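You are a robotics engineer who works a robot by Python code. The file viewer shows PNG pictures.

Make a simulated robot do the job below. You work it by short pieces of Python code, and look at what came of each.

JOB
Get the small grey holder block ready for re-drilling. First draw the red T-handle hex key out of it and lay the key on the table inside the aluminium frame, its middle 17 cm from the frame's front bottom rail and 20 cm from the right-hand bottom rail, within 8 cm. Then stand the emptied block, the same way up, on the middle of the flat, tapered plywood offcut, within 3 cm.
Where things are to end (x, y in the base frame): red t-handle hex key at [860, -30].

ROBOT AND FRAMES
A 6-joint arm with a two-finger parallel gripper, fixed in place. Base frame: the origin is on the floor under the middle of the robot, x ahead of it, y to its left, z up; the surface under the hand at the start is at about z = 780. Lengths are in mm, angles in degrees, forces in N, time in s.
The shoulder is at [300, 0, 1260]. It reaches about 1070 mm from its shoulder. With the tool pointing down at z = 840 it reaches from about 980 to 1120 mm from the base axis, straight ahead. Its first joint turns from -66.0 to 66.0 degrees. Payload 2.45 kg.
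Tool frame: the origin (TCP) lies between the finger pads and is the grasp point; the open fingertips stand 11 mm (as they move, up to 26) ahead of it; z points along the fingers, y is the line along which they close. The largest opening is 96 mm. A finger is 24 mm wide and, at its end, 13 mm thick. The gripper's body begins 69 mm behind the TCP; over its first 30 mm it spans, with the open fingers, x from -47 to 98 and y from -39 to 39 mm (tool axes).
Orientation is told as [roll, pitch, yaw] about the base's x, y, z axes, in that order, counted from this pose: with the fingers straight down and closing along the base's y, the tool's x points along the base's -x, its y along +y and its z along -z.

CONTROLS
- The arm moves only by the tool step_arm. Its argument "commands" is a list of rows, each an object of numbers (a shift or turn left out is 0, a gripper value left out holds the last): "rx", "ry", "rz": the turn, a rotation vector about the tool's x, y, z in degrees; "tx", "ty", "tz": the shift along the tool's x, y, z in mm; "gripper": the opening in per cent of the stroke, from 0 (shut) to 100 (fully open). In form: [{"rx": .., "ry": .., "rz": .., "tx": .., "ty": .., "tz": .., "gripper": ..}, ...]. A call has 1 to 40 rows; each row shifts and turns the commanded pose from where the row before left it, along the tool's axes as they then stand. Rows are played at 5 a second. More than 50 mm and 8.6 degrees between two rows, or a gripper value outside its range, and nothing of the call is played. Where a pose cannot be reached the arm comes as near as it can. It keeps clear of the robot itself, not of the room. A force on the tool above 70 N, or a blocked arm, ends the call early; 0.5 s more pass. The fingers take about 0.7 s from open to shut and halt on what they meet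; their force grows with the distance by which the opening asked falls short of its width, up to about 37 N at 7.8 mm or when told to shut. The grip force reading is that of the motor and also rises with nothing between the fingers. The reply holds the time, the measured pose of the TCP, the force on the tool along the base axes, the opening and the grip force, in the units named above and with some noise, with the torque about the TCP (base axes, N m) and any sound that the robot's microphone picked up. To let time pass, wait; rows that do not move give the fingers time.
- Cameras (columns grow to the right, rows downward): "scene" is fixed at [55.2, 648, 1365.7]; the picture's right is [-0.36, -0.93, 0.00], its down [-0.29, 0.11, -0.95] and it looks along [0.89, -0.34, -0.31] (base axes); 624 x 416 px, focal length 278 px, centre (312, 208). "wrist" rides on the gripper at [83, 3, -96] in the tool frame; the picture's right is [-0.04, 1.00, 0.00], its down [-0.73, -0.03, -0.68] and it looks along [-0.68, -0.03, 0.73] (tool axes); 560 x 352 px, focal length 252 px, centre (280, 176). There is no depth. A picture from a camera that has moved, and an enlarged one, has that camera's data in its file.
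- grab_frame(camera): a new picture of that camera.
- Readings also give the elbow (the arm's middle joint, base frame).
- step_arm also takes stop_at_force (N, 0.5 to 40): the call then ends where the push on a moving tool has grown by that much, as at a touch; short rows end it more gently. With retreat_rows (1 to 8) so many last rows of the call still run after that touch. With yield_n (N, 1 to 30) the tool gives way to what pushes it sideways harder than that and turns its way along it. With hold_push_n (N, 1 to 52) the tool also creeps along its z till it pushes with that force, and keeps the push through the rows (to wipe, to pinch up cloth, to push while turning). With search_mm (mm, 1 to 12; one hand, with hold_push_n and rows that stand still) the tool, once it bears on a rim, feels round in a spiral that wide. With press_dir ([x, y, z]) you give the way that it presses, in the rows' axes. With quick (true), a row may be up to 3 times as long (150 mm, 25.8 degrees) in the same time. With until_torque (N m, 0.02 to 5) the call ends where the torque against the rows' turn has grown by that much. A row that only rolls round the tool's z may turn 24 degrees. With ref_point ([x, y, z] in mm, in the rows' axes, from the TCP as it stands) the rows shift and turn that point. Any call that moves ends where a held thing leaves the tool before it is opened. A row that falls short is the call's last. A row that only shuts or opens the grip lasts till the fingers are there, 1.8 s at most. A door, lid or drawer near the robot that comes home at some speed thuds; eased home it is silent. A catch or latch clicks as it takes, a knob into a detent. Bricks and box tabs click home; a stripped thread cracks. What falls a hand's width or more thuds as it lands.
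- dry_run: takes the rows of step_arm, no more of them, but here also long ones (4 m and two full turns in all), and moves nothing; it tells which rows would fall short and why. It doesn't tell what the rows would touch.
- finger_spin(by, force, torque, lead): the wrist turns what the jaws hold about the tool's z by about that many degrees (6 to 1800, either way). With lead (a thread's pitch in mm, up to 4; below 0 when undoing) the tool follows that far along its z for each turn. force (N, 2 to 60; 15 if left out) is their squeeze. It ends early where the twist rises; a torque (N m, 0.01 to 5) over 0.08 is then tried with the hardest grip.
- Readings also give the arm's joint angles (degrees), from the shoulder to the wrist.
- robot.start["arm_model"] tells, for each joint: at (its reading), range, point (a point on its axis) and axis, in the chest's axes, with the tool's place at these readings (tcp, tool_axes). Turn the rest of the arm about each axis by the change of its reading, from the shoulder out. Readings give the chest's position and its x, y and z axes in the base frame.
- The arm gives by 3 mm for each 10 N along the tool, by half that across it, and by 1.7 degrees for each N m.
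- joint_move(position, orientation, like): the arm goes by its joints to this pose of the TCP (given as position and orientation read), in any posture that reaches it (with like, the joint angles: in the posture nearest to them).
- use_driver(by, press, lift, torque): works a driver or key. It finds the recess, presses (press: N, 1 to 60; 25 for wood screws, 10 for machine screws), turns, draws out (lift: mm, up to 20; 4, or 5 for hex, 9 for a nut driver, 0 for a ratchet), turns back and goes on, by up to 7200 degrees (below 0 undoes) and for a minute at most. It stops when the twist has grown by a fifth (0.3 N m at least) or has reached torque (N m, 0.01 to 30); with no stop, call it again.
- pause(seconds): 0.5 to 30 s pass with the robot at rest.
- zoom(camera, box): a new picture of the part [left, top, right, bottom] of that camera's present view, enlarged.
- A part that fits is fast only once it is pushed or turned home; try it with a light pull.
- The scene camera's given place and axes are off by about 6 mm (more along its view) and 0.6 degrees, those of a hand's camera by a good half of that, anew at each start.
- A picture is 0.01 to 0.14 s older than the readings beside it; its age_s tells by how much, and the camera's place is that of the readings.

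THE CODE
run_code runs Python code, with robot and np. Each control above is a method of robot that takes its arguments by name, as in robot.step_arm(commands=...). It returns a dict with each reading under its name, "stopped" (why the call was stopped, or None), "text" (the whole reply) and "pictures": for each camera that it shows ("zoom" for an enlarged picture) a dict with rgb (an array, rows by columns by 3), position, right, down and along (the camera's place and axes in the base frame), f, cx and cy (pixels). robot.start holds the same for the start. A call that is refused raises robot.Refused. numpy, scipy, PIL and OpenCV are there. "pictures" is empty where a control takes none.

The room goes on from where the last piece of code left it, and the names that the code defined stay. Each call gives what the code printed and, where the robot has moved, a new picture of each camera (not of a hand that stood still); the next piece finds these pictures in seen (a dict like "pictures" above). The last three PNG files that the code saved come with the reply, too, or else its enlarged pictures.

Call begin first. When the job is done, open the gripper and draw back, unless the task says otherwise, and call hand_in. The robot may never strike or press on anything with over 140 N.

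Request:
begin()

```text
The code runs in /workdir/runs/start0.
clock: 0.0
position: [978.1, -253.8, 883.3]
orientation: [0.0, 0.2, -0.1]
force: [-0.2, 0.4, 0.1]
moment: [0.01, 0.01, 0.03]
opening: 96.1
grip_force: 0.1
joint angles: [20.5, 45.6, 0.0, 69.4, 0.0, -115.0, -20.5]
elbow: [626.1, -123.9, 976.7]
chest position: [301.9, -0.2, 1258.8]
chest axes: [[1.0, 0.0, -0.002], [0.0, 1.0, 0.0003], [0.002, -0.0003, 1.0]]
at 0 s; pictures: scene, wrist
```

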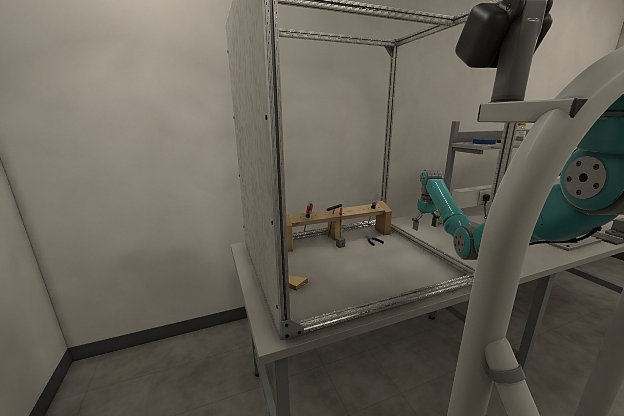

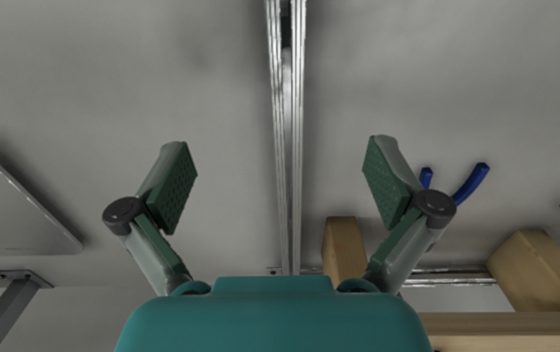

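```python
print(robot.start.keys())
for k,v in robot.start.items():
    if k!='pictures': print(k,v)
for c,p in robot.start['pictures'].items():
    print(c,{k:v for k,v in p.items() if k!='rgb'})
r=robot.zoom(camera='scene',box=[270,170,430,310])
r=robot.zoom(camera='scene',box=[300,190,380,260])
r=robot.zoom(camera='scene',box=[230,180,520,370])
```

```text
dict_keys(['stopped', 'text', 'clock', 'position', 'orientation', 'force', 'moment', 'opening', 'grip_force', 'joint angles', 'elbow', 'chest position', 'chest axes', 'pictures', 'arm_model'])
stopped None
text clock: 0.0
position: [978.1, -253.8, 883.3]
orientation: [0.0, 0.2, -0.1]
force: [-0.2, 0.4, 0.1]
moment: [0.01, 0.01, 0.03]
opening: 96.1
grip_force: 0.1
joint angles: [20.5, 45.6, 0.0, 69.4, 0.0, -115.0, -20.5]
elbow: [626.1, -123.9, 976.7]
chest position: [301.9, -0.2, 1258.8]
chest axes: [[1.0, 0.0, -0.002], [0.0, 1.0, 0.0003], [0.002, -0.0003, 1.0]]
clock 0.0
position [978.1, -253.8, 883.3]
orientation [0.0, 0.2, -0.1]
force [-0.2, 0.4, 0.1]
moment [0.01, 0.01, 0.03]
opening 96.1
grip_force 0.1
joint angles [20.5, 45.6, 0.0, 69.4, 0.0, -115.0, -20.5]
elbow [626.1, -123.9, 976.7]
chest position [301.9, -0.2, 1258.8]
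chest axes [[1.0, 0.0, -0.002], [0.0, 1.0, 0.0003], [0.002, -0.0003, 1.0]]
arm_model {'at': [20.55, 45.59, 0.0, 69.44, 0.02, -114.97, -20.54], 'range': [[-64.0, 64.0], [-84.0, 124.0], [0.0, 0.0], [2.0, 147.0], [-164.0, 164.0], [-115.0, 115.0], [-172.0, 172.0]], 'point': [[-2.8, 0.4, 101.0], [-2.5, 0.4, 1.0], [87.0, -33.1, -92.3], [322.7, -121.4, -280.6], [446.1, -167.7, -264.1], [673.7, -253.0, -150.0], [673.9, -253.1, -220.0]], 'axis': [[0.002, -0.0003, -1.0], [-0.351, -0.9364, -0.0004], [0.0, 0.0, 0.0], [-0.351, -0.9364, -0.0004], [0.8476, -0.3179, 0.4249], [-0.3509, -0.9364, -0.0007], [0.0031, -0.0004, -1.0]], 'slides': [False, False, False, False, False, False, False], 'tcp': [674.3, -253.1, -371.6], 'tool_axes': [[-1.0, 0.0, -0.0031], [0.0, 1.0, -0.0004], [0.0031, -0.0004, -1.0]]}
scene {'position': array([  55.2,  648. , 1365.7]), 'right': array([-0.3574, -0.9339,  0.    ]), 'down': array([-0.2914,  0.1115, -0.9501]), 'along': array([ 0.8873, -0.3396, -0.312 ]), 'f': 278.5, 'cx': 312.0, 'cy': 208.0, 'age_s': 0.035}
wrist {'position': array([ 895.7, -250.4,  980.7]), 'right': array([4.090e-02, 9.992e-01, 7.000e-04]), 'down': array([ 0.7336, -0.0305,  0.6788]), 'along': array([ 0.6783, -0.0273, -0.7343]), 'f': 251.9, 'cx': 280.0, 'cy': 176.0, 'age_s': 0.029}
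at 0 s; pictures: 002_zoom.png, 003_zoom.png, 004_zoom.png
```

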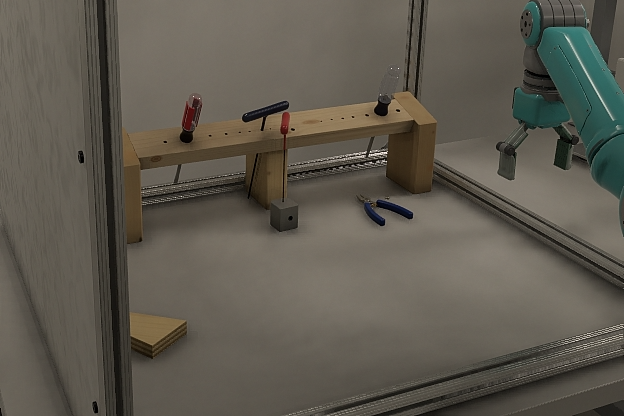

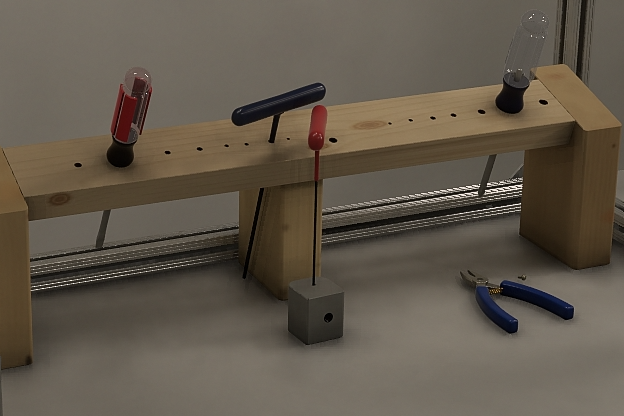

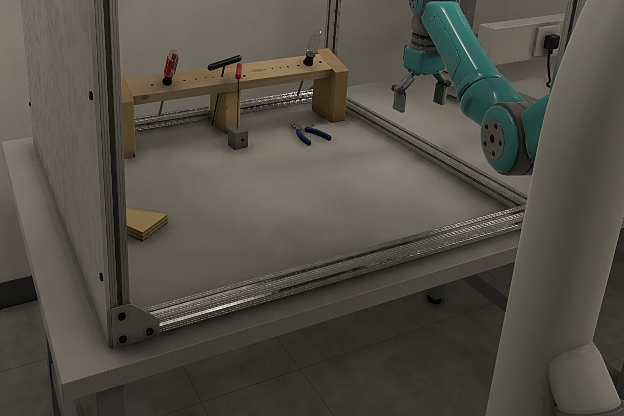

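```python
from PIL import Image
from scipy.spatial.transform import Rotation as Rot
def ray(p,u,v):
    d=p['along']+p['right']*(u-p['cx'])/p['f']+p['down']*(v-p['cy'])/p['f']
    return np.array(p['position']),d/np.linalg.norm(d)
def onz(p,u,v,z=780):
    o,d=ray(p,u,v); return o+d*(z-o[2])/d[2]
def proj(p,X):
    d=np.array(X)-p['position']; a=d@p['along']
    return np.array([p['cx']+p['f']*(d@p['right'])/a,p['cy']+p['f']*(d@p['down'])/a])
def tri(rays):
    A=np.zeros((3,3));b=np.zeros(3)
    for o,d in rays:
        M=np.eye(3)-np.outer(d,d);A+=M;b+=M@o
    X=np.linalg.solve(A,b)
    return X,[np.linalg.norm(np.cross(X-o,d)) for o,d in rays]
np.set_printoptions(precision=1,suppress=True)
z1=robot.zoom(camera='scene',box=[270,170,430,310])['pictures']['zoom']
z2=robot.zoom(camera='scene',box=[300,190,380,260])['pictures']['zoom']
z3=robot.zoom(camera='scene',box=[230,180,520,370])['pictures']['zoom']
print({k:v for k,v in z2.items() if k!='rgb'})
for n,u,v in [('block fl bottom',308,344),('block r bottom',343,336),('block l bottom',289,331),('pliers',515,332),('mid leg',283,299),('r leg',578,268),('r leg',610,262),('l leg',32,363)]:
    print(n,onz(z2,u,v))
for n,u,v in [('ply',152,357),('ply',187,333),('ply',131,348)]:
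    print(n,onz(z1,u,v))
for n,u,v in [('front rail l',160,335),('front rail r',520,232),('corner',120,348),('right rail',345,115),('right rail',520,205)]:
    print(n,onz(z3,u,v))
s=robot.start['pictures']['scene']
for n,u,v in [('front top',272,5)]:
    pass
robot.zoom(camera='scene',box=[220,0,624,270])
```

```text
{'position': array([  55.2,  648. , 1365.7]), 'right': array([-0.4, -0.9,  0. ]), 'down': array([-0.3,  0.1, -1. ]), 'along': array([ 0.9, -0.3, -0.3]), 'f': 1655.4, 'cx': 145.6, 'cy': 107.0, 'age_s': 0.035}
block fl bottom [1114.8  105.1  780. ]
block r bottom [1117.6   72.7  780. ]
block l bottom [1141.2  109.   780. ]
pliers [1074.8  -59.5  780. ]
mid leg [1198.1   87.3  780. ]
r leg [1164.  -181.4  780. ]
r leg [1165.  -215.5  780. ]
l leg [1161.4  318.4  780. ]
ply [867.9 397.2 780. ]
ply [900.6 340.7 780. ]
ply [894.6 415.4 780. ]
front rail l [659.3 439.9 780. ]
front rail r [ 663.2 -206.   780. ]
corner [656.5 495.2 780. ]
right rail [1190.2 -235.1  780. ]
right rail [ 726.1 -279.7  780. ]
at 0 s; pictures: 006_zoom.png, 007_zoom.png, 008_zoom.png
```

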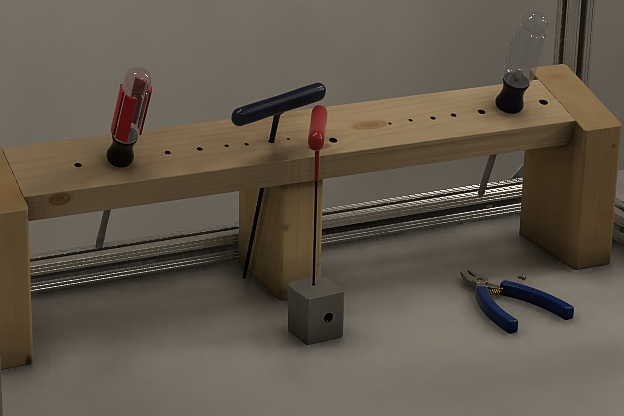

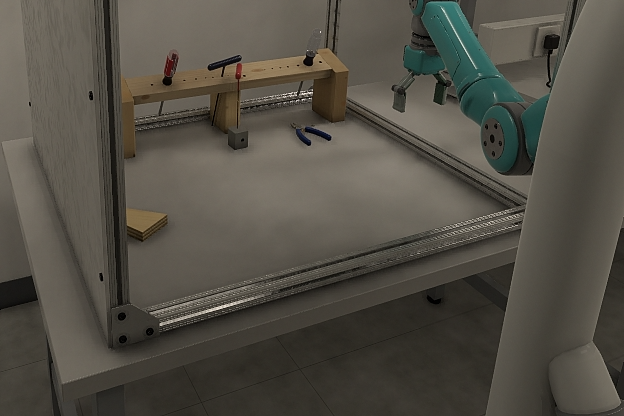

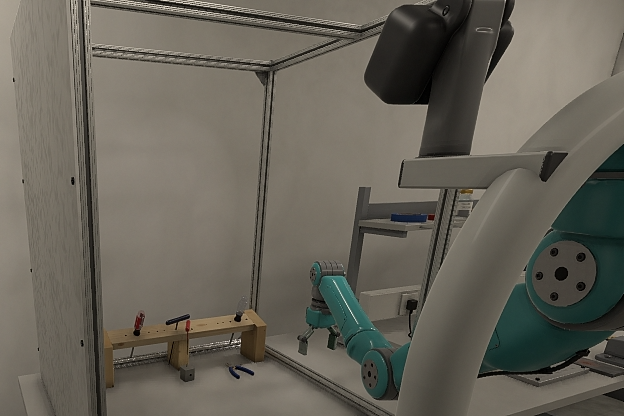

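```python
from scipy.optimize import least_squares
AM=robot.start['arm_model']; CP=np.array(robot.start['chest position']); CA=np.array(robot.start['chest axes']).T
R0=np.diag([-1.,1,-1])
def ori2R(o): return Rot.from_euler('xyz',o,degrees=True).as_matrix()@R0
def R2ori(R): return Rot.from_matrix(R@R0).as_euler('xyz',degrees=True)
def fk(q):
    R=np.eye(3);t=np.zeros(3);pts=[]
    for i in range(7):
        p=np.array(AM['point'][i]);a=np.array(AM['axis'][i])
        pts.append(CP+CA@(R@p+t))
        if np.linalg.norm(a)<.5: continue
        Ri=Rot.from_rotvec(a/np.linalg.norm(a)*np.radians(q[i]-AM['at'][i])).as_matrix()
        t=t+R@(p-Ri@p);R=R@Ri
    T=np.array(AM['tool_axes']).T
    U,_,V=np.linalg.svd(CA@R@T)
    return CP+CA@(R@np.array(AM['tcp'])+t),U@V,pts
IDX=[0,1,3,4,5,6]
LO=np.array([AM['range'][i][0] for i in IDX]);HI=np.array([AM['range'][i][1] for i in IDX])
def ik(P,R,q0):
    def full(x):
        q=np.zeros(7);q[IDX]=x;return q
    def f(x):
        p,r,_=fk(full(x));return np.r_[p-P,Rot.from_matrix(r@R.T).as_rotvec()*300]
    s=least_squares(f,np.clip(np.array(q0,float)[IDX],LO+.01,HI-.01),bounds=(LO,HI))
    return full(s.x),np.linalg.norm(s.fun)
last=robot.start
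def pose(): return np.array(last['position'],float),ori2R(last['orientation'])
def rows_between(P0,Ra,P1,Rb,step=25,ang=5,grip=None):
    rv=Rot.from_matrix(Ra.T@Rb).as_rotvec()
    n=int(max(1,np.ceil(np.linalg.norm(P1-P0)/step),np.ceil(np.degrees(np.linalg.norm(rv))/ang)))
    rows=[];R=Ra.copy()
    for i in range(n):
        t=R.T@((P1-P0)/n);r=np.degrees(rv/n)
        row=dict(tx=float(t[0]),ty=float(t[1]),tz=float(t[2]),rx=float(r[0]),ry=float(r[1]),rz=float(r[2]))
        if grip is not None: row['gripper']=grip
        rows.append(row);R=R@Rot.from_rotvec(rv/n).as_matrix()
    return rows
def brief(r):
    print({k:r[k] for k in ['clock','position','orientation','force','moment','opening','grip_force','joint angles','elbow','stopped'] if k in r})
    for l in r['text'].split('\n'):
        if not any(l.startswith(k) for k in ['clock','position','orientation','force:','moment','opening','grip_force','joint angles','elbow','chest']): print('  >',l)
def step(rows,**kw):
    global last
    r=robot.step_arm(commands=rows,**kw);last=r;return r
def go(P,R=None,step_=25,ang=5,grip=None,quiet=False,**kw):
    P0,Ra=pose()
    if R is None:R=Ra
    rows=rows_between(P0,Ra,np.array(P,float),R,step_,ang,grip)
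    for i in range(0,len(rows),40):
        r=step(rows[i:i+40],**kw)
        if r['stopped']:break
    if not quiet: brief(r)
    return r
def Rt(tilt,yaw,roll=0):
    # tilt: fingers lean forward from straight down; yaw: heading; roll about tool z
    return Rot.from_euler('z',yaw,degrees=True).as_matrix()@Rot.from_euler('y',-tilt,degrees=True).as_matrix()@R0@Rot.from_euler('z',roll,degrees=True).as_matrix()
def check(way,q0=None,n=6,verbose=True):
    q=np.array(last['joint angles'] if q0 is None else q0,float)
    P0,Ra,_=fk(q)
    for P1,Rb in way:
        P1=np.array(P1,float);rv=Rot.from_matrix(Ra.T@Rb).as_rotvec()
        for i in range(1,n+1):
            P=P0+(P1-P0)*i/n;R=Ra@Rot.from_rotvec(rv*i/n).as_matrix()
            q,e=ik(P,R,q);pts=fk(q)[2]
            if verbose: print(P,'q',q,'err %.1f'%e,'elb',pts[3],'wr',pts[5])
        P0,Ra=P1,Rb
    return q
print(fk(last['joint angles'])[:2])
way=[([985,-220,960],Rt(12,-8)),([990,-60,1000],Rt(25,0)),([990,70,985],Rt(25,5))]
check(way,n=3)
P0,Ra=pose();rows=[]
for P,R in way:
    rows+=rows_between(P0,Ra,np.array(P,float),R);P0,Ra=np.array(P,float),R
print(robot.dry_run(commands=rows)['text'])
```

```text
(array([ 975.5, -252.6,  885.6]), array([[-1., -0.,  0.],
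       [-0.,  1., -0.],
       [-0., -0., -1.]]))
[ 978.7 -241.7  910.4] q [  19.9   44.7    0.    74.5    1.1 -115.   -16.7] err 3.5 elb [ 621.4 -116.5  972.4] wr [ 964.2 -240.6 1129.5]
[ 981.8 -230.9  935.2] q [  19.2   44.1    0.    79.3    1.9 -115.   -13. ] err 5.2 elb [ 619.6 -111.6  968.5] wr [ 952.1 -227.6 1151.6]
[ 985. -220.  960.] q [  18.5   43.7    0.    83.8    2.4 -115.    -9.2] err 5.2 elb [ 619.1 -106.6  966.1] wr [ 940.  -213.8 1173.6]
[ 986.7 -166.7  973.3] q [  14.5   41.1    0.    90.5    3.1 -115.    -7.4] err 4.1 elb [612.9 -81.  951.5] wr [ 924.8 -161.7 1183.4]
[ 988.3 -113.3  986.7] q [  10.3   39.4    0.    96.     3.2 -114.9   -5.7] err 0.0 elb [608.6 -55.8 941.8] wr [ 910.2 -110.4 1194. ]
[ 990.  -60. 1000.] q [   5.8   38.     0.   100.2    2.6 -113.3   -4.2] err 0.0 elb [604.  -30.5 934. ] wr [ 896.4  -60.  1200.9]
[990.  -16.7 995. ] q [   1.9   37.3    0.   100.6    1.6 -112.9   -2.6] err 0.0 elb [601.5  -9.7 930.4] wr [ 896.4  -19.4 1195.9]
[990.   26.7 990. ] q [  -2.    36.9    0.   100.5    0.6 -112.4   -1. ] err 0.0 elb [599.1  10.7 928.2] wr [ 896.6   21.2 1190.9]
[990.  70. 985.] q [  -5.9   36.7    0.    99.8   -0.4 -111.5    0.7] err 0.0 elb [596.9  30.9 927.5] wr [ 896.8   61.9 1185.9]
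would fall short: row 2, 6 (row 2: joint 5 at its end (1 is at the shoulder); short by 22.0 mm and 3.0 degrees; another posture of the arm reaches the last pose)
at 0 s; pictures: scene, wrist
```

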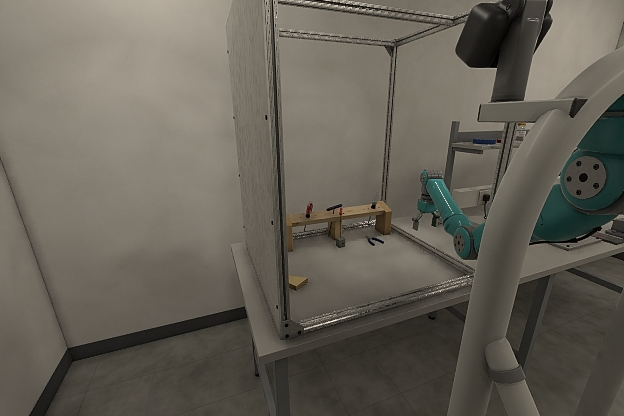

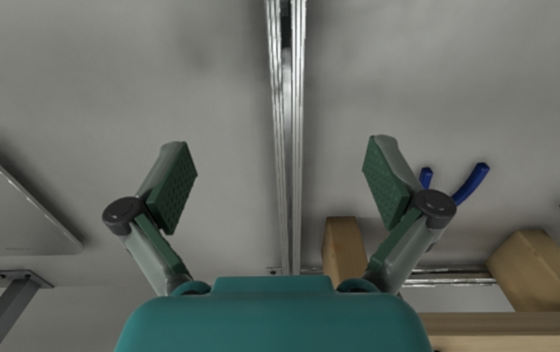

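```python
way=[([985,-225,950],Rt(20,-12)),([990,-60,990],Rt(30,0)),([990,70,985],Rt(30,5))]
def path(way,step_=25,ang=5,grip=None):
    P0,Ra=pose();rows=[]
    for P,R in way:
        rows+=rows_between(P0,Ra,np.array(P,float),R,step_,ang,grip);P0,Ra=np.array(P,float),R
    return rows
rows=path(way)
d=robot.dry_run(commands=rows)['text'];print(d)
if 'fall short' not in d or 'no row' in d.lower():
    brief(step(rows))
```

```text
every row is in reach
{'clock': 4.8, 'position': [987.5, 68.9, 986.2], 'orientation': [-0.1, -29.9, 4.7], 'force': [0.3, 0.3, -0.3], 'moment': [0.0, 0.06, -0.01], 'opening': 96.1, 'grip_force': 0.0, 'joint angles': [-5.9, 34.1, 0.0, 103.9, -0.5, -108.0, 0.8], 'elbow': [579.6, 29.5, 915.6], 'stopped': None}
  > joints allow a turn about the tool's z of: [170.0, -170.0]
at 5 s; pictures: scene, wrist
```

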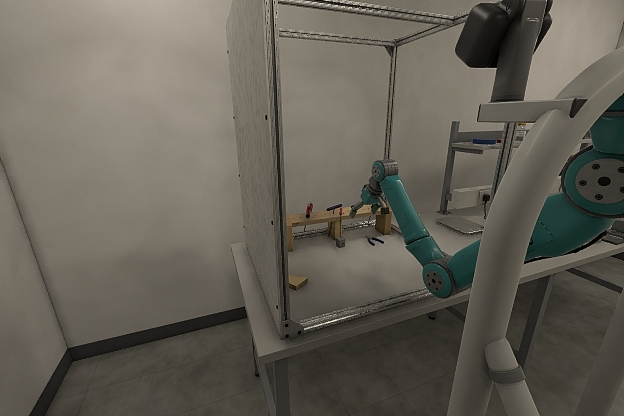

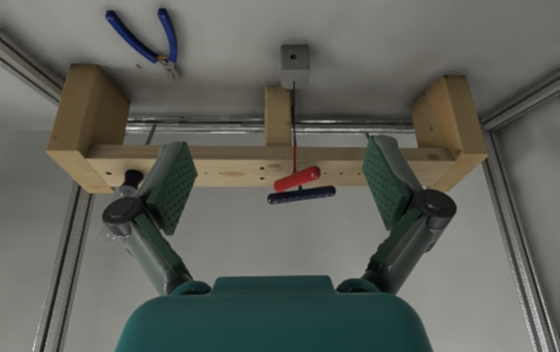

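```python
wA=robot.zoom(camera='wrist',box=[240,140,360,216])['pictures']['zoom']
wB=robot.zoom(camera='wrist',box=[235,30,355,106])['pictures']['zoom']
sA=robot.zoom(camera='scene',box=[315,195,375,255])['pictures']['zoom']
for p in (wA,wB,sA): print(p['rgb'].shape,p['position'],p['f'],p['cx'],p['cy'])
```

```text
(352, 560, 3) [ 866.7   62.5 1029. ] 1166.6 187.4 166.7
(352, 560, 3) [ 866.7   62.5 1029. ] 1166.6 210.5 676.2
(416, 624, 3) [  55.2  648.  1365.7] 1931.3 83.2 90.1
at 5 s; pictures: 014_zoom.png, 015_zoom.png, 016_zoom.png
```

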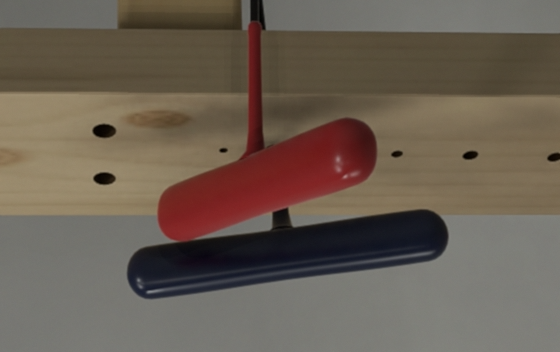

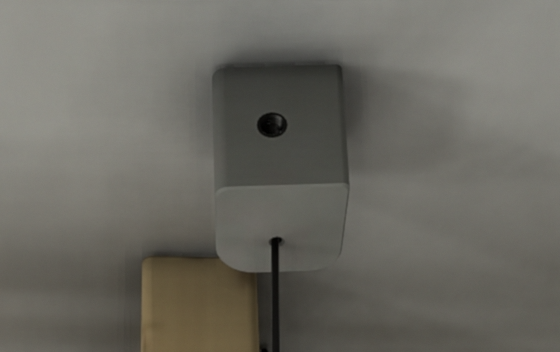

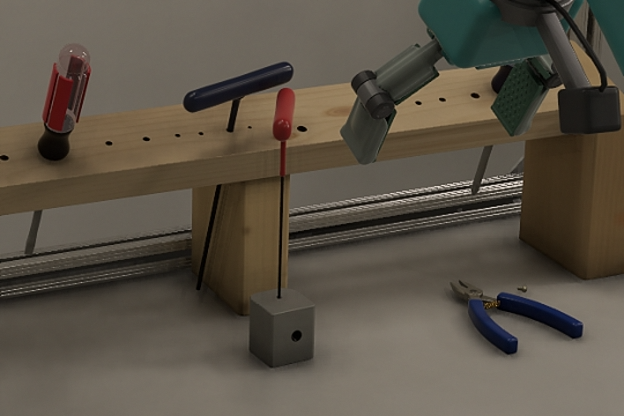

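```python
print('near end',tri([ray(wA,344,151),ray(sA,282,130)]))
print('far end',tri([ray(wA,186,213),ray(sA,286,96)]))
print('hole',tri([ray(wB,276,241),ray(sA,280,296)]))
print('sleeve end',tri([ray(wA,254,23),ray(sA,282,175)]))
print('side hole',tri([ray(wB,272,125),ray(sA,296,336)]))
print('blue',tri([ray(wA,421,236),ray(sA,193,102)]),tri([ray(wA,153,272),ray(sA,284,71)]))
r=go([990,210,975],Rt(30,-15))
w2=r['pictures']['wrist']
H=np.array([1120,92,930.])
def zoomat(cam,X,w=120,pic=None):
    p=pic or robot.grab_frame(camera=cam)['pictures'][cam]
    u,v=proj(p,X);h=w*p['rgb'].shape[0]/p['rgb'].shape[1]
    W,Hh=p['rgb'].shape[1],p['rgb'].shape[0]
    l=min(max(0,u-w/2),W-w);t=min(max(0,v-h/2),Hh-h)
    return robot.zoom(camera=cam,box=[int(l),int(t),int(l+w),int(t+h)])['pictures']['zoom']
wC=zoomat('wrist',H,pic=w2);wD=zoomat('wrist',[1125,92,805],pic=w2)
```

```text
near end (array([1103.6,  109.8,  952.8]), [np.float64(1.1010400093976378), np.float64(1.1010400093977066)])
far end (array([1161.2,   78.3,  952.6]), [np.float64(2.7364669100749373), np.float64(2.7364669100748067)])
hole (array([1124.6,   96.9,  827.5]), [np.float64(0.8367176089284162), np.float64(0.836717608928502)])
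sleeve end (array([1130.1,   94.9,  910.7]), [np.float64(0.9687802373931157), np.float64(0.9687802373933891)])
side hole (array([1105.6,   94.3,  806.5]), [np.float64(1.620874428776497), np.float64(1.620874428776262)])
blue (array([1170.4,  142.8,  955.1]), [np.float64(0.8846094640325712), np.float64(0.884609464032877)]) (array([1182.2,   69.9,  963.4]), [np.float64(2.5011184359700294), np.float64(2.501118435970186)])
{'clock': 6.4, 'position': [990.6, 212.3, 974.4], 'orientation': [-0.2, -30.4, -14.6], 'force': [0.3, -0.5, 0.4], 'moment': [-0.03, -0.02, -0.04], 'opening': 96.1, 'grip_force': 0.0, 'joint angles': [-22.6, 38.0, 0.0, 93.9, -18.6, -105.9, 27.8], 'elbow': [584.8, 115.1, 933.0], 'stopped': None}
  > joints allow a turn about the tool's z of: [140.0, -200.0]
Traceback (most recent call last):
  File "code6", line 9, in <module>
    w2=r['pictures']['wrist']
       ~~~~~~~~~~~~~^^^^^^^^^
KeyError: 'wrist'
at 6 s; pictures: scene, wrist
```

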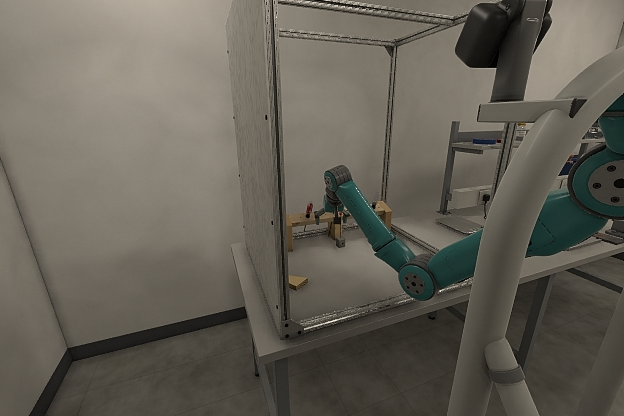

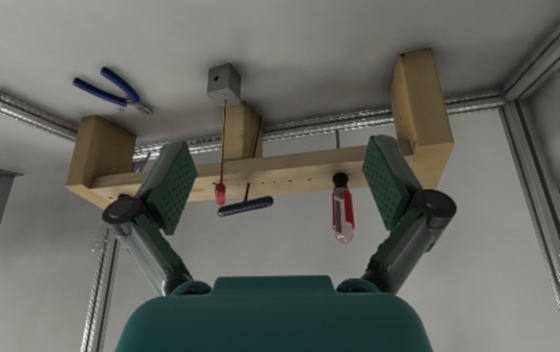

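```python
def zoomat(cam,X,w=120,pic=None):
    p=pic or robot.grab_frame(camera=cam)['pictures'][cam]
    u,v=proj(p,X);h=w*p['rgb'].shape[0]/p['rgb'].shape[1]
    W,Hh=p['rgb'].shape[1],p['rgb'].shape[0]
    l=min(max(0,u-w/2),W-w);t=min(max(0,v-h/2),Hh-h)
    return robot.zoom(camera=cam,box=[int(l),int(t),int(l+w),int(t+h)])['pictures']['zoom']
w2=seen['wrist']
wC=zoomat('wrist',[1130,95,940],pic=w2);wD=zoomat('wrist',[1125,95,810],pic=w2)
```

```text
at 6 s; pictures: 019_zoom.png, 020_zoom.png
```

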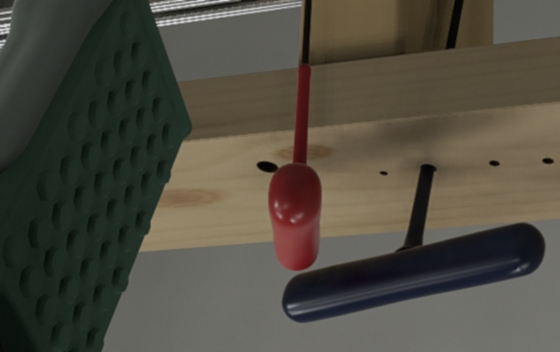

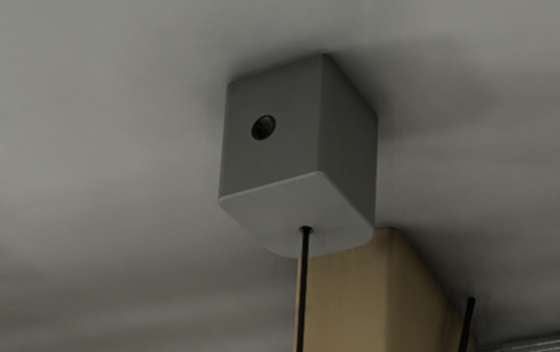

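```python
def T(n,*rs):
    X,e=tri(list(rs));print(n,X,np.round(e,1));return X
hn=T('near end',ray(wA,344,151),ray(wC,295,193))
hf=T('far end',ray(wA,186,213),ray(wC,297,248))
T('hole',ray(wB,276,241),ray(wD,306,230))
T('sleeve end',ray(wA,254,23),ray(wC,304,66))
T('side hole',ray(wB,272,125),ray(wD,264,127))
T('blue l',ray(wA,421,236),ray(wC,518,249));T('blue r',ray(wA,153,272),ray(wC,306,298))
T('blk top FL',ray(wB,349,184),ray(wD,320,171))
T('blk top FR',ray(wB,215,188),ray(wD,218,200))
T('blk bot FL',ray(wB,341,65),ray(wD,326,53))
T('blk bot FR',ray(wB,213,69),ray(wD,228,83))
T('rack hole',ray(wA,397,154),ray(wC,494,163))
T('rack hole',ray(wA,223,150),ray(wC,383,173))
print('top BL',onz(wD,374,232,826),'bot BL',onz(wD,378,116,781))
print('len',np.linalg.norm(hn-hf),np.degrees(np.arctan2(hf[1]-hn[1],hf[0]-hn[0])))
print('dia',62/wA['f']*np.dot(hn-wA['position'],wA['along']),52/wC['f']*np.dot(hn-wC['position'],wC['along']))
check([([900,280,930],Rt(25,30))],n=3)
```

```text
near end [1108.7  111.   950.1] [0. 0.]
far end [1166.3   79.2  949.2] [0.8 0.8]
hole [1133.    98.2  822.3] [0.3 0.3]
sleeve end [1136.4   95.7  907.2] [0.3 0.3]
side hole [1112.    95.7  802.6] [0.1 0.1]
blue l [1172.1  143.4  953.9] [0.1 0.1]
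blue r [1187.9   70.7  960.1] [0.4 0.4]
blk top FL [1110.4  114.5  822.1] [0.1 0.1]
blk top FR [1115.1   80.7  820.4] [0.3 0.3]
blk bot FL [1110.5  114.6  784.1] [0.1 0.1]
blk bot FR [1115.3   81.   781.7] [0.1 0.1]
rack hole [1168.8  137.8  930.6] [0.6 0.6]
rack hole [1193.8   92.   922.1] [0.3 0.3]
top BL [1135.3  118.6  826. ] bot BL [1142.2  115.4  781. ]
len 65.86465734574905 -28.94743660880588
dia 13.645426821860525 12.006030086642003
[958.5 235.5 960.9] q [ -23.1   34.3    0.    98.8  -11.6 -106.2   16.8] err 0.0 elb [561.4 112.3 915.3] wr [ 852.1  236.6 1155.3]
[929.3 257.7 945.5] q [ -23.6   31.4    0.   102.1   -4.4 -106.9    6. ] err 0.0 elb [544.1 107.2 901.2] wr [ 832.4  233.2 1143.3]
[900. 280. 930.] q [ -24.1   29.2    0.   103.9    2.6 -108.2   -4.5] err 0.0 elb [530.2 103.7 891.2] wr [ 818.9  233.2 1130.9]
at 6 s; pictures: none, as the robot has not moved
```

```python
way=[([910,290,930],Rt(22,35))]
rows=path(way);d=robot.dry_run(commands=rows)['text'];print(d)
if 'every row' in d:
    brief(step(rows))
    pA=zoomat('wrist',[910,400,795],w=240)
    sP=robot.zoom(camera='scene',box=[270,255,330,305])['pictures']['zoom']
```

```text
every row is in reach
{'clock': 9.0, 'position': [907.7, 288.1, 932.3], 'orientation': [0.4, -22.3, 35.2], 'force': [0.3, 0.3, -0.4], 'moment': [0.03, 0.0, 0.03], 'opening': 96.1, 'grip_force': 0.1, 'joint angles': [-23.9, 31.8, 0.0, 100.6, 4.9, -110.4, -8.8], 'elbow': [545.8, 109.8, 904.4], 'stopped': None}
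  > joints allow a turn about the tool's z of: [180.0, -160.0]
at 9 s; pictures: scene, wrist, 024_zoom.png, 025_zoom.png
```

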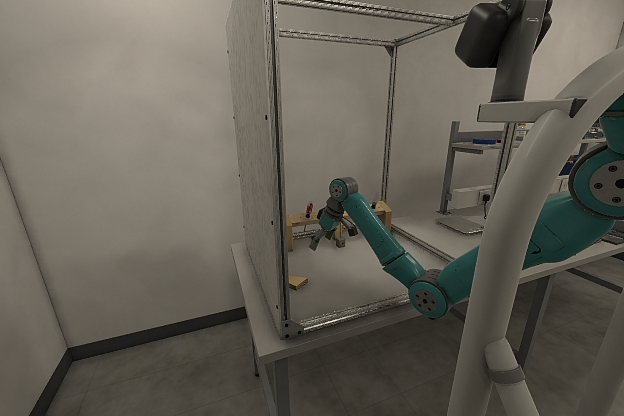

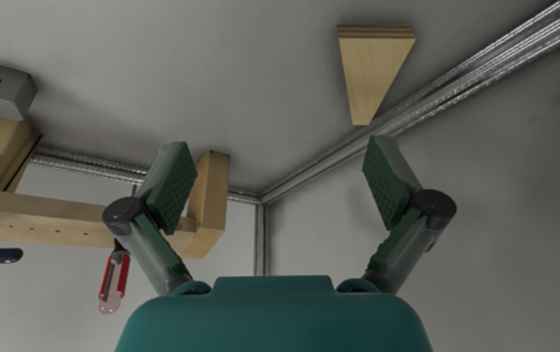

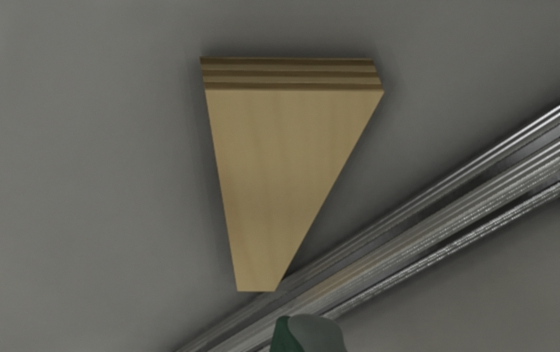

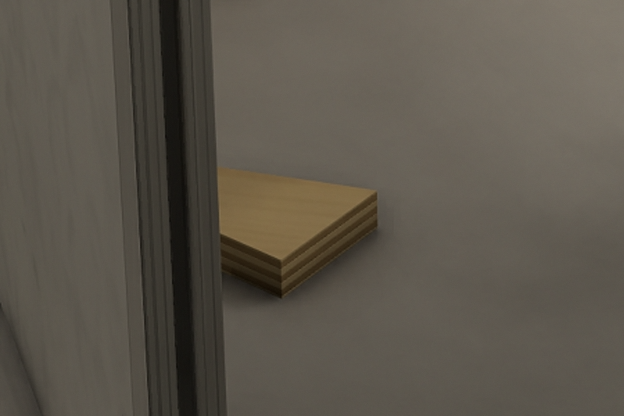

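```python
T('top R',ray(pA,205,89),ray(sP,377,191));T('top L',ray(pA,384,91),ray(sP,281,260))
T('bot R',ray(pA,200,57),ray(sP,377,228));T('bot L',ray(pA,374,59),ray(sP,281,298))
for z in (798,802):
    C=np.array([onz(pA,u,v,z) for u,v in [(205,89),(384,91),(275,291),(237,291)]]);print(C,C.mean(0))
    x,y=C[:,0],C[:,1];cr=x*np.roll(y,-1)-np.roll(x,-1)*y
    print('centroid',((x+np.roll(x,-1))*cr).sum()/3/cr.sum(),((y+np.roll(y,-1))*cr).sum()/3/cr.sum())
print(onz(pA,200,57,780),onz(pA,374,59,780))
Hc=(hn+hf)/2
sdir=Hc-np.array([1133,98.2,822.3]);sdir/=np.linalg.norm(sdir)
xt=hn-hf;xt-=sdir*(xt@sdir);xt/=np.linalg.norm(xt)
zt=np.cross(xt,sdir)
Rg=np.c_[xt,sdir,zt];print(np.round(Rg*100,1))
G=Hc+xt*21
print(G)
q=check([([950,60,990],Rt(40,10)),([1020,-10,990],Rot.from_rotvec(Rot.from_matrix(Rg@Rt(40,10).T).as_rotvec()*.7).as_matrix()@Rt(40,10)),(G-zt*90,Rg),(G-zt*12,Rg),(G-zt*12+sdir*70,Rg),([1000,20,1020],Rg),([930,0,900],Rt(0,-60)),([930,0,800],Rt(0,-60))],n=3)
```

```text
top R [899.1 343.8 801.8] [3.1 3.1]
top L [866.1 399.2 800.5] [3.2 3.2]
bot R [899.2 344.4 783.3] [3.6 3.6]
bot L [865.7 400.  782.4] [3.6 3.6]
[[903.7 349.1 798. ]
 [869.3 404.9 798. ]
 [970.3 469.4 798. ]
 [981.3 451.5 798. ]] [931.2 418.7 798. ]
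centroid 923.5044521872672 411.5935958801409
[[901.8 346.5 802. ]
 [868.2 401.2 802. ]
 [967.  464.4 802. ]
 [977.8 446.8 802. ]] [928.7 414.7 802. ]
centroid 921.2177553609464 407.7432615939483
[903.7 349.5 780. ] [869.1 405.7 780. ]
[[-87.4   3.5  48.4]
 [ 48.3  -2.4  87.5]
 [  4.2  99.9   0.4]]
[1119.1  105.2  950.5]
[920.5 212.2 952.7] q [ -17.6   28.9    0.   107.6    4.  -108.5   -7.3] err 0.0 elb [538.6  75.9 889.8] wr [ 826.1  166.9 1148. ]
[935.2 136.1 971.3] q [ -10.8   27.     0.   112.4    3.8 -105.4   -5.7] err 0.0 elb [533.6  45.  881.6] wr [ 816.5   99.2 1154.8]
[950.  60. 990.] q [  -3.9   26.     0.   115.2    4.  -101.3   -3.9] err 0.0 elb [531.1  16.1 877.8] wr [ 809.8   35.3 1159.8]
[973.3  36.7 990. ] q [  5.1  28.6   0.  108.5  26.2 -99.    6. ] err 0.0 elb [547.3 -22.  888.4] wr [ 845.2  -48.8 1149.4]
[996.7  13.3 990. ] q [ 12.2  30.6   0.   98.8  46.3 -93.8  13.1] err 0.0 elb [555.6 -55.1 897.6] wr [ 879.  -124.9 1117.1]
[1020.  -10.  990.] q [ 17.   32.7   0.   87.1  64.9 -87.7  16.9] err 0.0 elb [562.2 -80.  907.1] wr [ 909.6 -185.9 1067.3]
[1038.5    2.2  976.7] q [ 16.3  33.2   0.   80.2  71.8 -83.   16.6] err 0.0 elb [566.5 -77.8 909.9] wr [ 930.  -183.8 1029. ]
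[1057.    14.3  963.4] q [ 15.3  34.2   0.   72.6  79.3 -78.7  15.1] err 0.0 elb [573.6 -74.8 914.7] wr [ 949.6 -177.7  989.4]
[1075.5   26.5  950.1] q [ 14.1  35.8   0.   64.   87.7 -75.3  12.5] err 0.0 elb [584.1 -71.1 922.6] wr [ 968.3 -167.4  949.2]
[1088.1   49.2  950.2] q [ 12.   36.9   0.   62.   87.6 -73.2  11.7] err 0.0 elb [593.2 -62.2 928.6] wr [ 980.9 -144.7  949.3]
[1100.7   72.   950.4] q [ 10.   38.3   0.   59.6  87.6 -71.2  10.7] err 0.0 elb [602.8 -53.2 935.8] wr [ 993.5 -121.9  949.4]
[1113.3   94.7  950.5] q [  8.   39.8   0.   56.8  87.7 -69.2   9.5] err 0.0 elb [613.  -43.9 944.2] wr [1006.1  -99.2  949.5]
[1114.1   94.2  973.8] q [  8.   40.2   0.   59.6  86.5 -69.4  12.8] err 0.0 elb [614.7 -44.3 946. ] wr [1006.9  -99.8  972.8]
[1114.9   93.6  997.1] q [  8.1  40.7   0.   62.1  85.4 -69.6  16. ] err 0.0 elb [617.5 -44.9 948.9] wr [1007.7 -100.3  996.1]
[1115.8   93.  1020.4] q [  8.1  41.4   0.   64.2  84.4 -69.9  19. ] err 0.0 elb [621.1 -45.6 952.8] wr [1008.5 -100.9 1019.4]
[1077.2   68.7 1020.3] q [ 10.6  36.3   0.   73.4  83.9 -72.7  23. ] err 0.0 elb [590.9 -54.3 925.2] wr [ 969.9 -125.2 1019.3]
[1038.6   44.3 1020.1] q [ 13.3  31.9   0.   81.   84.  -75.5  26.1] err 0.0 elb [561.9 -62.  903.3] wr [ 931.3 -149.6 1019.2]
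[1000.   20. 1020.] q [ 16.4  27.9   0.   87.7  84.7 -78.5  28.5] err 0.0 elb [534.1 -68.7 885.5] wr [ 892.8 -173.9 1019. ]
[976.7  13.3 980. ] q [ 14.3  27.9   0.   99.   54.6 -92.8  49.9] err 0.0 elb [536.  -60.3 885.3] wr [ 866.  -144.6 1089.1]
[953.3   6.7 940. ] q [   7.8   31.2    0.   100.4   27.6 -112.    59.5] err 0.0 elb [562.5 -35.9 900.2] wr [ 882.3  -79.7 1131.3]
[930.   0. 900.] q [   0.    32.4    0.    90.4    0.  -115.    60. ] err 59.7 elb [572.5   0.1 905.8] wr [ 926.7   -0.  1085. ]
[930.    0.  866.7] q [   0.    31.3    0.    88.8    0.  -115.    60. ] err 40.1 elb [565.7   0.1 900.7] wr [ 927.8   -0.  1063.5]
[930.    0.  833.3] q [   0.    30.4    0.    87.2    0.  -115.    60. ] err 20.0 elb [559.9   0.1 896.4] wr [ 929.    -0.  1042.5]
[930.   0. 800.] q [   0.    29.5    0.    85.3    0.  -114.9   60. ] err 0.0 elb [554.5   0.1 892.7] wr [ 930.    -0.  1021.6]
at 9 s; pictures: none, as the robot has not moved
```

```python
Rm=Rot.from_rotvec(Rot.from_matrix(Rg@Rt(40,10).T).as_rotvec()*.7).as_matrix()@Rt(40,10)
way=[([960,60,990],Rt(40,10)),([1020,0,990],Rm),(G-zt*90,Rg)]
rows=path(way,grip=45);print(len(rows));d=robot.dry_run(commands=rows)['text'];print(d)
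if 'every row' in d:
    brief(step(rows))
    brief(go(G-zt*90,Rg,quiet=True))
    wE=zoomat('wrist',Hc,w=200)
    sE=robot.zoom(camera='scene',box=[315,185,405,255])['pictures']['zoom']
```

```text
29
every row is in reach
{'clock': 15.4, 'position': [1075.9, 26.9, 949.0], 'orientation': [90.2, 2.8, -29.2], 'force': [0.8, 0.7, -0.6], 'moment': [0.02, -0.03, -0.01], 'opening': 42.9, 'grip_force': 0.1, 'joint angles': [14.0, 35.1, 0.0, 65.5, 87.4, -75.1, 13.5], 'elbow': [578.2, -68.8, 918.1], 'stopped': None}
  > joints allow a turn about the tool's z of: [150.0, -180.0]
{'clock': 16.1, 'position': [1074.4, 26.5, 950.6], 'orientation': [90.2, 2.3, -28.6], 'force': [0.6, -0.4, -0.5], 'moment': [-0.01, 0.0, 0.01], 'opening': 42.9, 'grip_force': 0.0, 'joint angles': [14.2, 35.3, 0.0, 65.4, 87.5, -75.6, 13.2], 'elbow': [582.5, -71.2, 922.1], 'stopped': None}
  > joints allow a turn about the tool's z of: [160.0, -180.0]
at 16 s; pictures: scene, wrist, 031_zoom.png, 032_zoom.png
```

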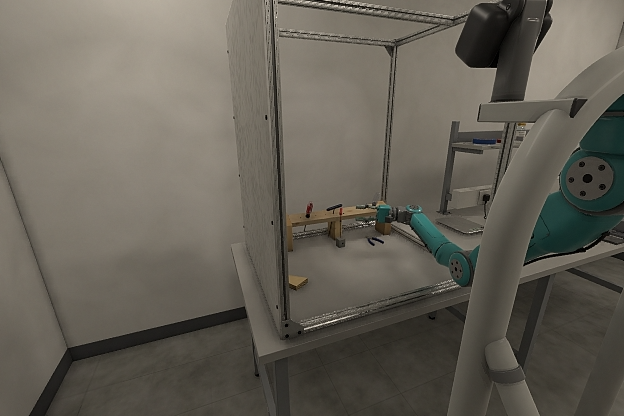

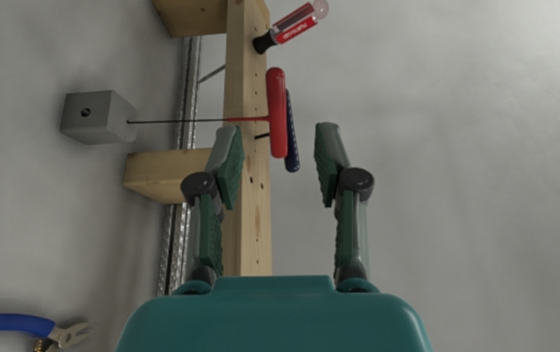

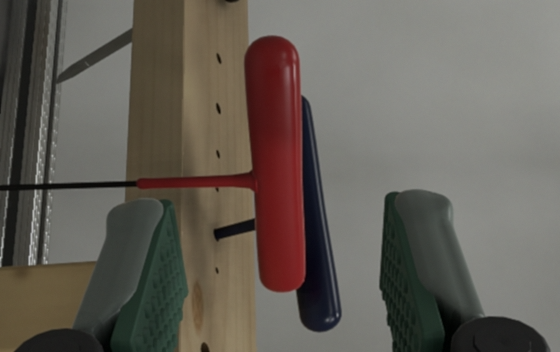

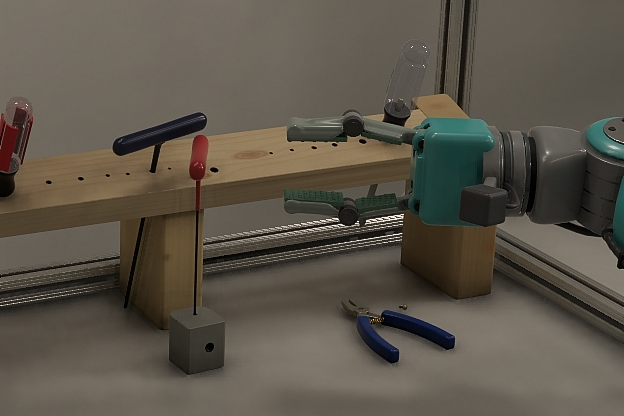

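```python
hn2=T('near',ray(wA,344,151),ray(wC,295,193),ray(wE,272,63))
hf2=T('far',ray(wA,186,213),ray(wC,297,248),ray(wE,282,270))
sl=T('sleeve end',ray(wA,254,23),ray(wC,304,66),ray(wE,137,184))
ho=T('hole',ray(wB,276,241),ray(wD,306,230),ray(seen['wrist'],128.5,122))
P,R=pose()
for n,X in [('hn',hn2),('hf',hf2),('sl',sl),('ho',ho)]: print(n,R.T@(X-P))
# pad tip corners: on plane tool y=+-opening/2
def onplane(p,u,v,P,n):
    o,d=ray(p,u,v);return o+d*((P-o)@n)/(d@n)
for (u,v,sg) in [(386,193,1),(380,283,1),(173,201,-1),(188,290,-1)]:
    X=onplane(wE,u,v,P+R[:,1]*sg*21.5,R[:,1]);print(R.T@(X-P))
```

```text
near [1108.1  111.2  950.1] [0.3 0.2 0.4]
far [1168.    78.7  948.1] [0.5 1.5 1.3]
sleeve end [1136.7   95.6  906.7] [0.1 0.6 0.6]
hole [1132.8   98.3  822.6] [0.4 0.2 0.2]
hn [11.  -1.3 90.5]
hf [-57.2  -0.5  90.6]
sl [-23.3 -43.3  90.3]
ho [ -22.  -127.6   90.6]
[11.9 21.5 22.3]
[-10.3  21.5  22.6]
[  6.8 -21.5  30.6]
[-16.7 -21.5  30.3]
at 16 s; pictures: none, as the robot has not moved
```

```python
r=step([dict(tz=15,tx=-0.3)]*4+[dict(tz=14.5)],stop_at_force=6);brief(r)
P,R=pose()
for n,X in [('hn',hn2),('hf',hf2),('sl',sl),('ho',ho)]: print(n,R.T@(X-P))
wF=zoomat('wrist',Hc,w=240)
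sF=robot.zoom(camera='scene',box=[315,190,385,250])['pictures']['zoom']
```

```text
{'clock': 19.5, 'position': [1110.0, 91.2, 952.7], 'orientation': [90.2, 2.2, -28.6], 'force': [0.5, 0.9, -0.5], 'moment': [0.06, -0.02, 0.0], 'opening': 42.9, 'grip_force': 0.1, 'joint angles': [8.4, 39.1, 0.0, 58.9, 87.3, -69.8, 10.6], 'elbow': [610.2, -46.4, 940.3], 'stopped': None}
  > joints allow a turn about the tool's z of: [160.0, -180.0]
hn [11.2 -3.1 16.6]
hf [-57.   -2.5  16.8]
sl [-23.  -45.2  16.5]
ho [ -21.6 -129.5   16.7]
at 19 s; pictures: scene, wrist, 036_zoom.png, 037_zoom.png
```

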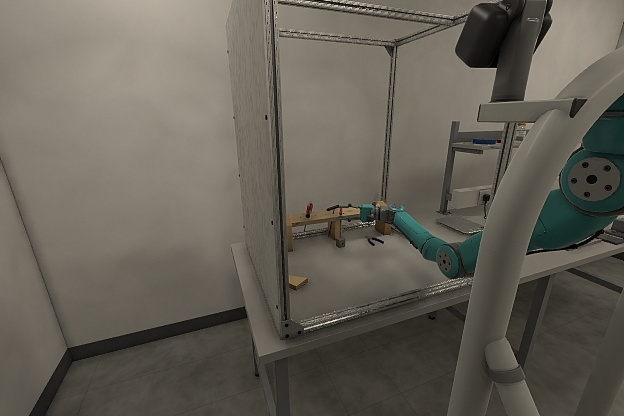

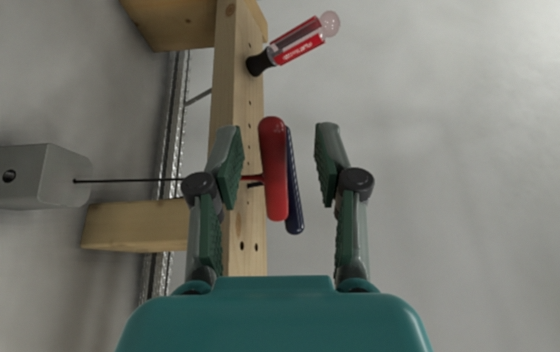

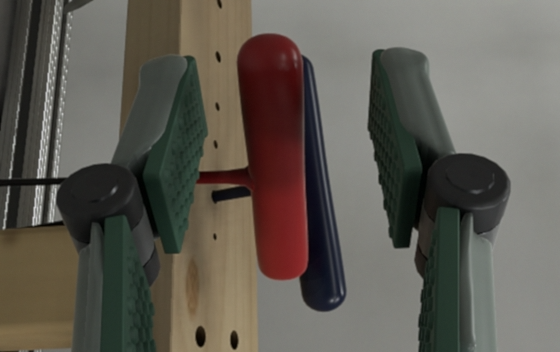

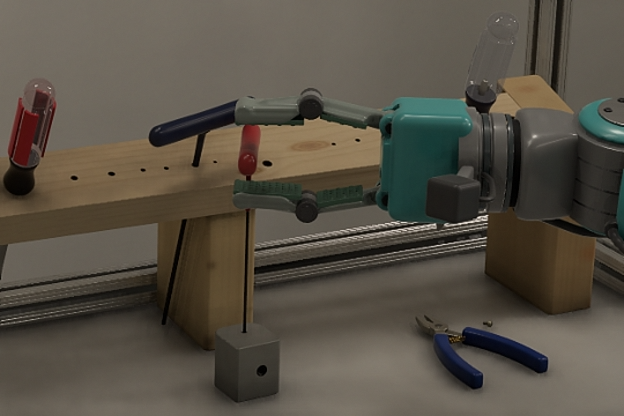

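```python
r=step([dict(ty=-1.5,tz=0.5,gripper=36),dict(gripper=29),dict(gripper=23),dict(gripper=18),dict(gripper=13),dict(gripper=8),dict(gripper=3),dict(),dict(),dict()]);brief(r)
wF=zoomat('wrist',Hc,w=240)
sF=robot.zoom(camera='scene',box=[315,190,385,250])['pictures']['zoom']
```

```text
{'clock': 22.2, 'position': [1110.5, 91.5, 950.8], 'orientation': [90.2, 2.5, -28.8], 'force': [0.2, 0.9, 0.7], 'moment': [-0.04, -0.01, 0.0], 'opening': 15.4, 'grip_force': 29.0, 'joint angles': [8.3, 39.3, 0.0, 58.4, 87.3, -69.7, 10.5], 'elbow': [606.1, -45.1, 941.6], 'stopped': None}
  > mean force: [-0.23, -0.09, -0.1]
  > joints allow a turn about the tool's z of: [160.0, -180.0]
at 22 s; pictures: scene, wrist, 041_zoom.png, 042_zoom.png
```

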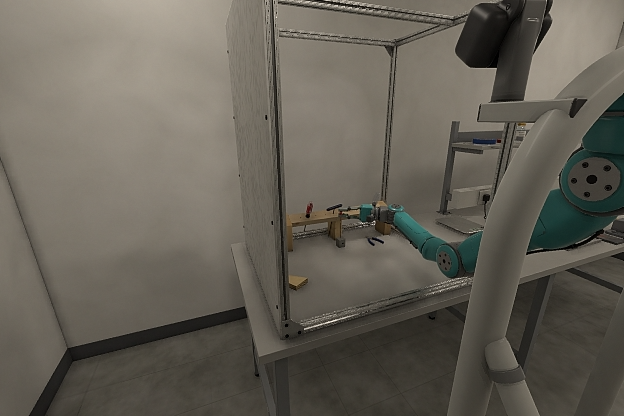

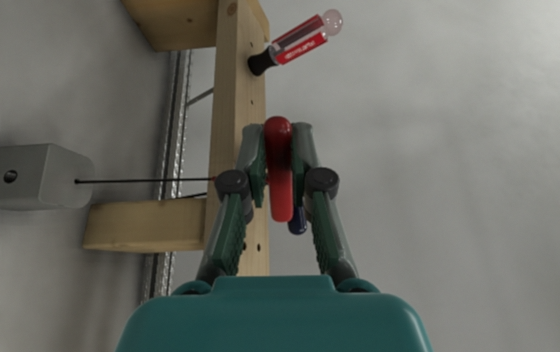

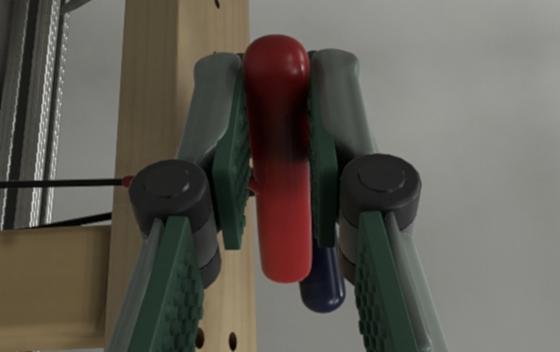

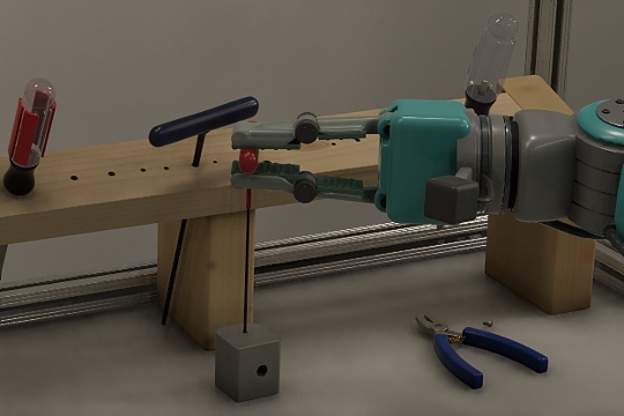

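```python
r=step([dict(ty=3)]*5+[dict()]*3,stop_at_force=8);brief(r)
sF=robot.zoom(camera='scene',box=[315,190,385,250])['pictures']['zoom']
```

```text
{'clock': 24.0, 'position': [1113.0, 91.4, 965.7], 'orientation': [90.2, 2.5, -28.8], 'force': [-0.2, 0.0, -0.9], 'moment': [-0.01, 0.01, 0.02], 'opening': 15.4, 'grip_force': 28.9, 'joint angles': [8.3, 39.6, 0.0, 59.9, 86.6, -69.8, 12.5], 'elbow': [610.7, -48.0, 943.4], 'stopped': None}
  > mean force: [-0.37, 0.01, 0.01]
  > joints allow a turn about the tool's z of: [160.0, -180.0]
at 24 s; pictures: scene, wrist, 045_zoom.png
```

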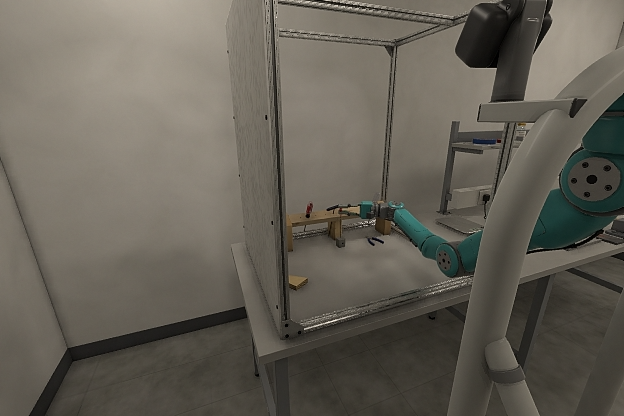

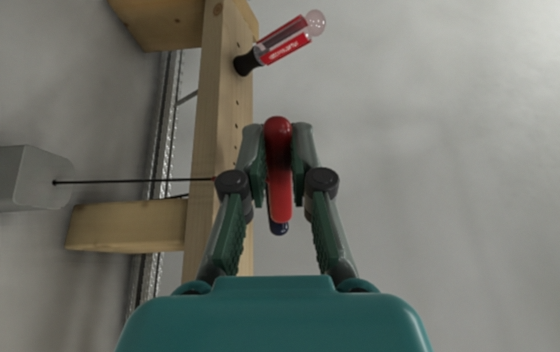

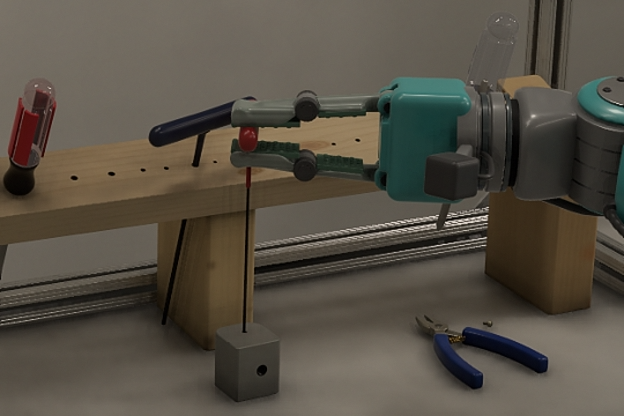

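```python
r=step([dict(ty=5,tx=0.1)]*10+[dict()]*2,stop_at_force=8);brief(r)
sF=robot.zoom(camera='scene',box=[315,190,385,250])['pictures']['zoom']
wG=robot.zoom(camera='wrist',box=[0,120,200,246])['pictures']['zoom']
```

```text
{'clock': 26.6, 'position': [1113.4, 90.3, 1014.4], 'orientation': [90.2, 2.0, -28.7], 'force': [0.2, 0.3, -0.7], 'moment': [0.01, 0.03, -0.03], 'opening': 15.4, 'grip_force': 28.2, 'joint angles': [8.4, 40.8, 0.0, 64.9, 84.4, -70.4, 18.7], 'elbow': [617.4, -47.9, 949.6], 'stopped': None}
  > mean force: [0.1, -0.16, -0.21]
  > joints allow a turn about the tool's z of: [150.0, -190.0]
at 27 s; pictures: scene, wrist, 048_zoom.png, 049_zoom.png
```

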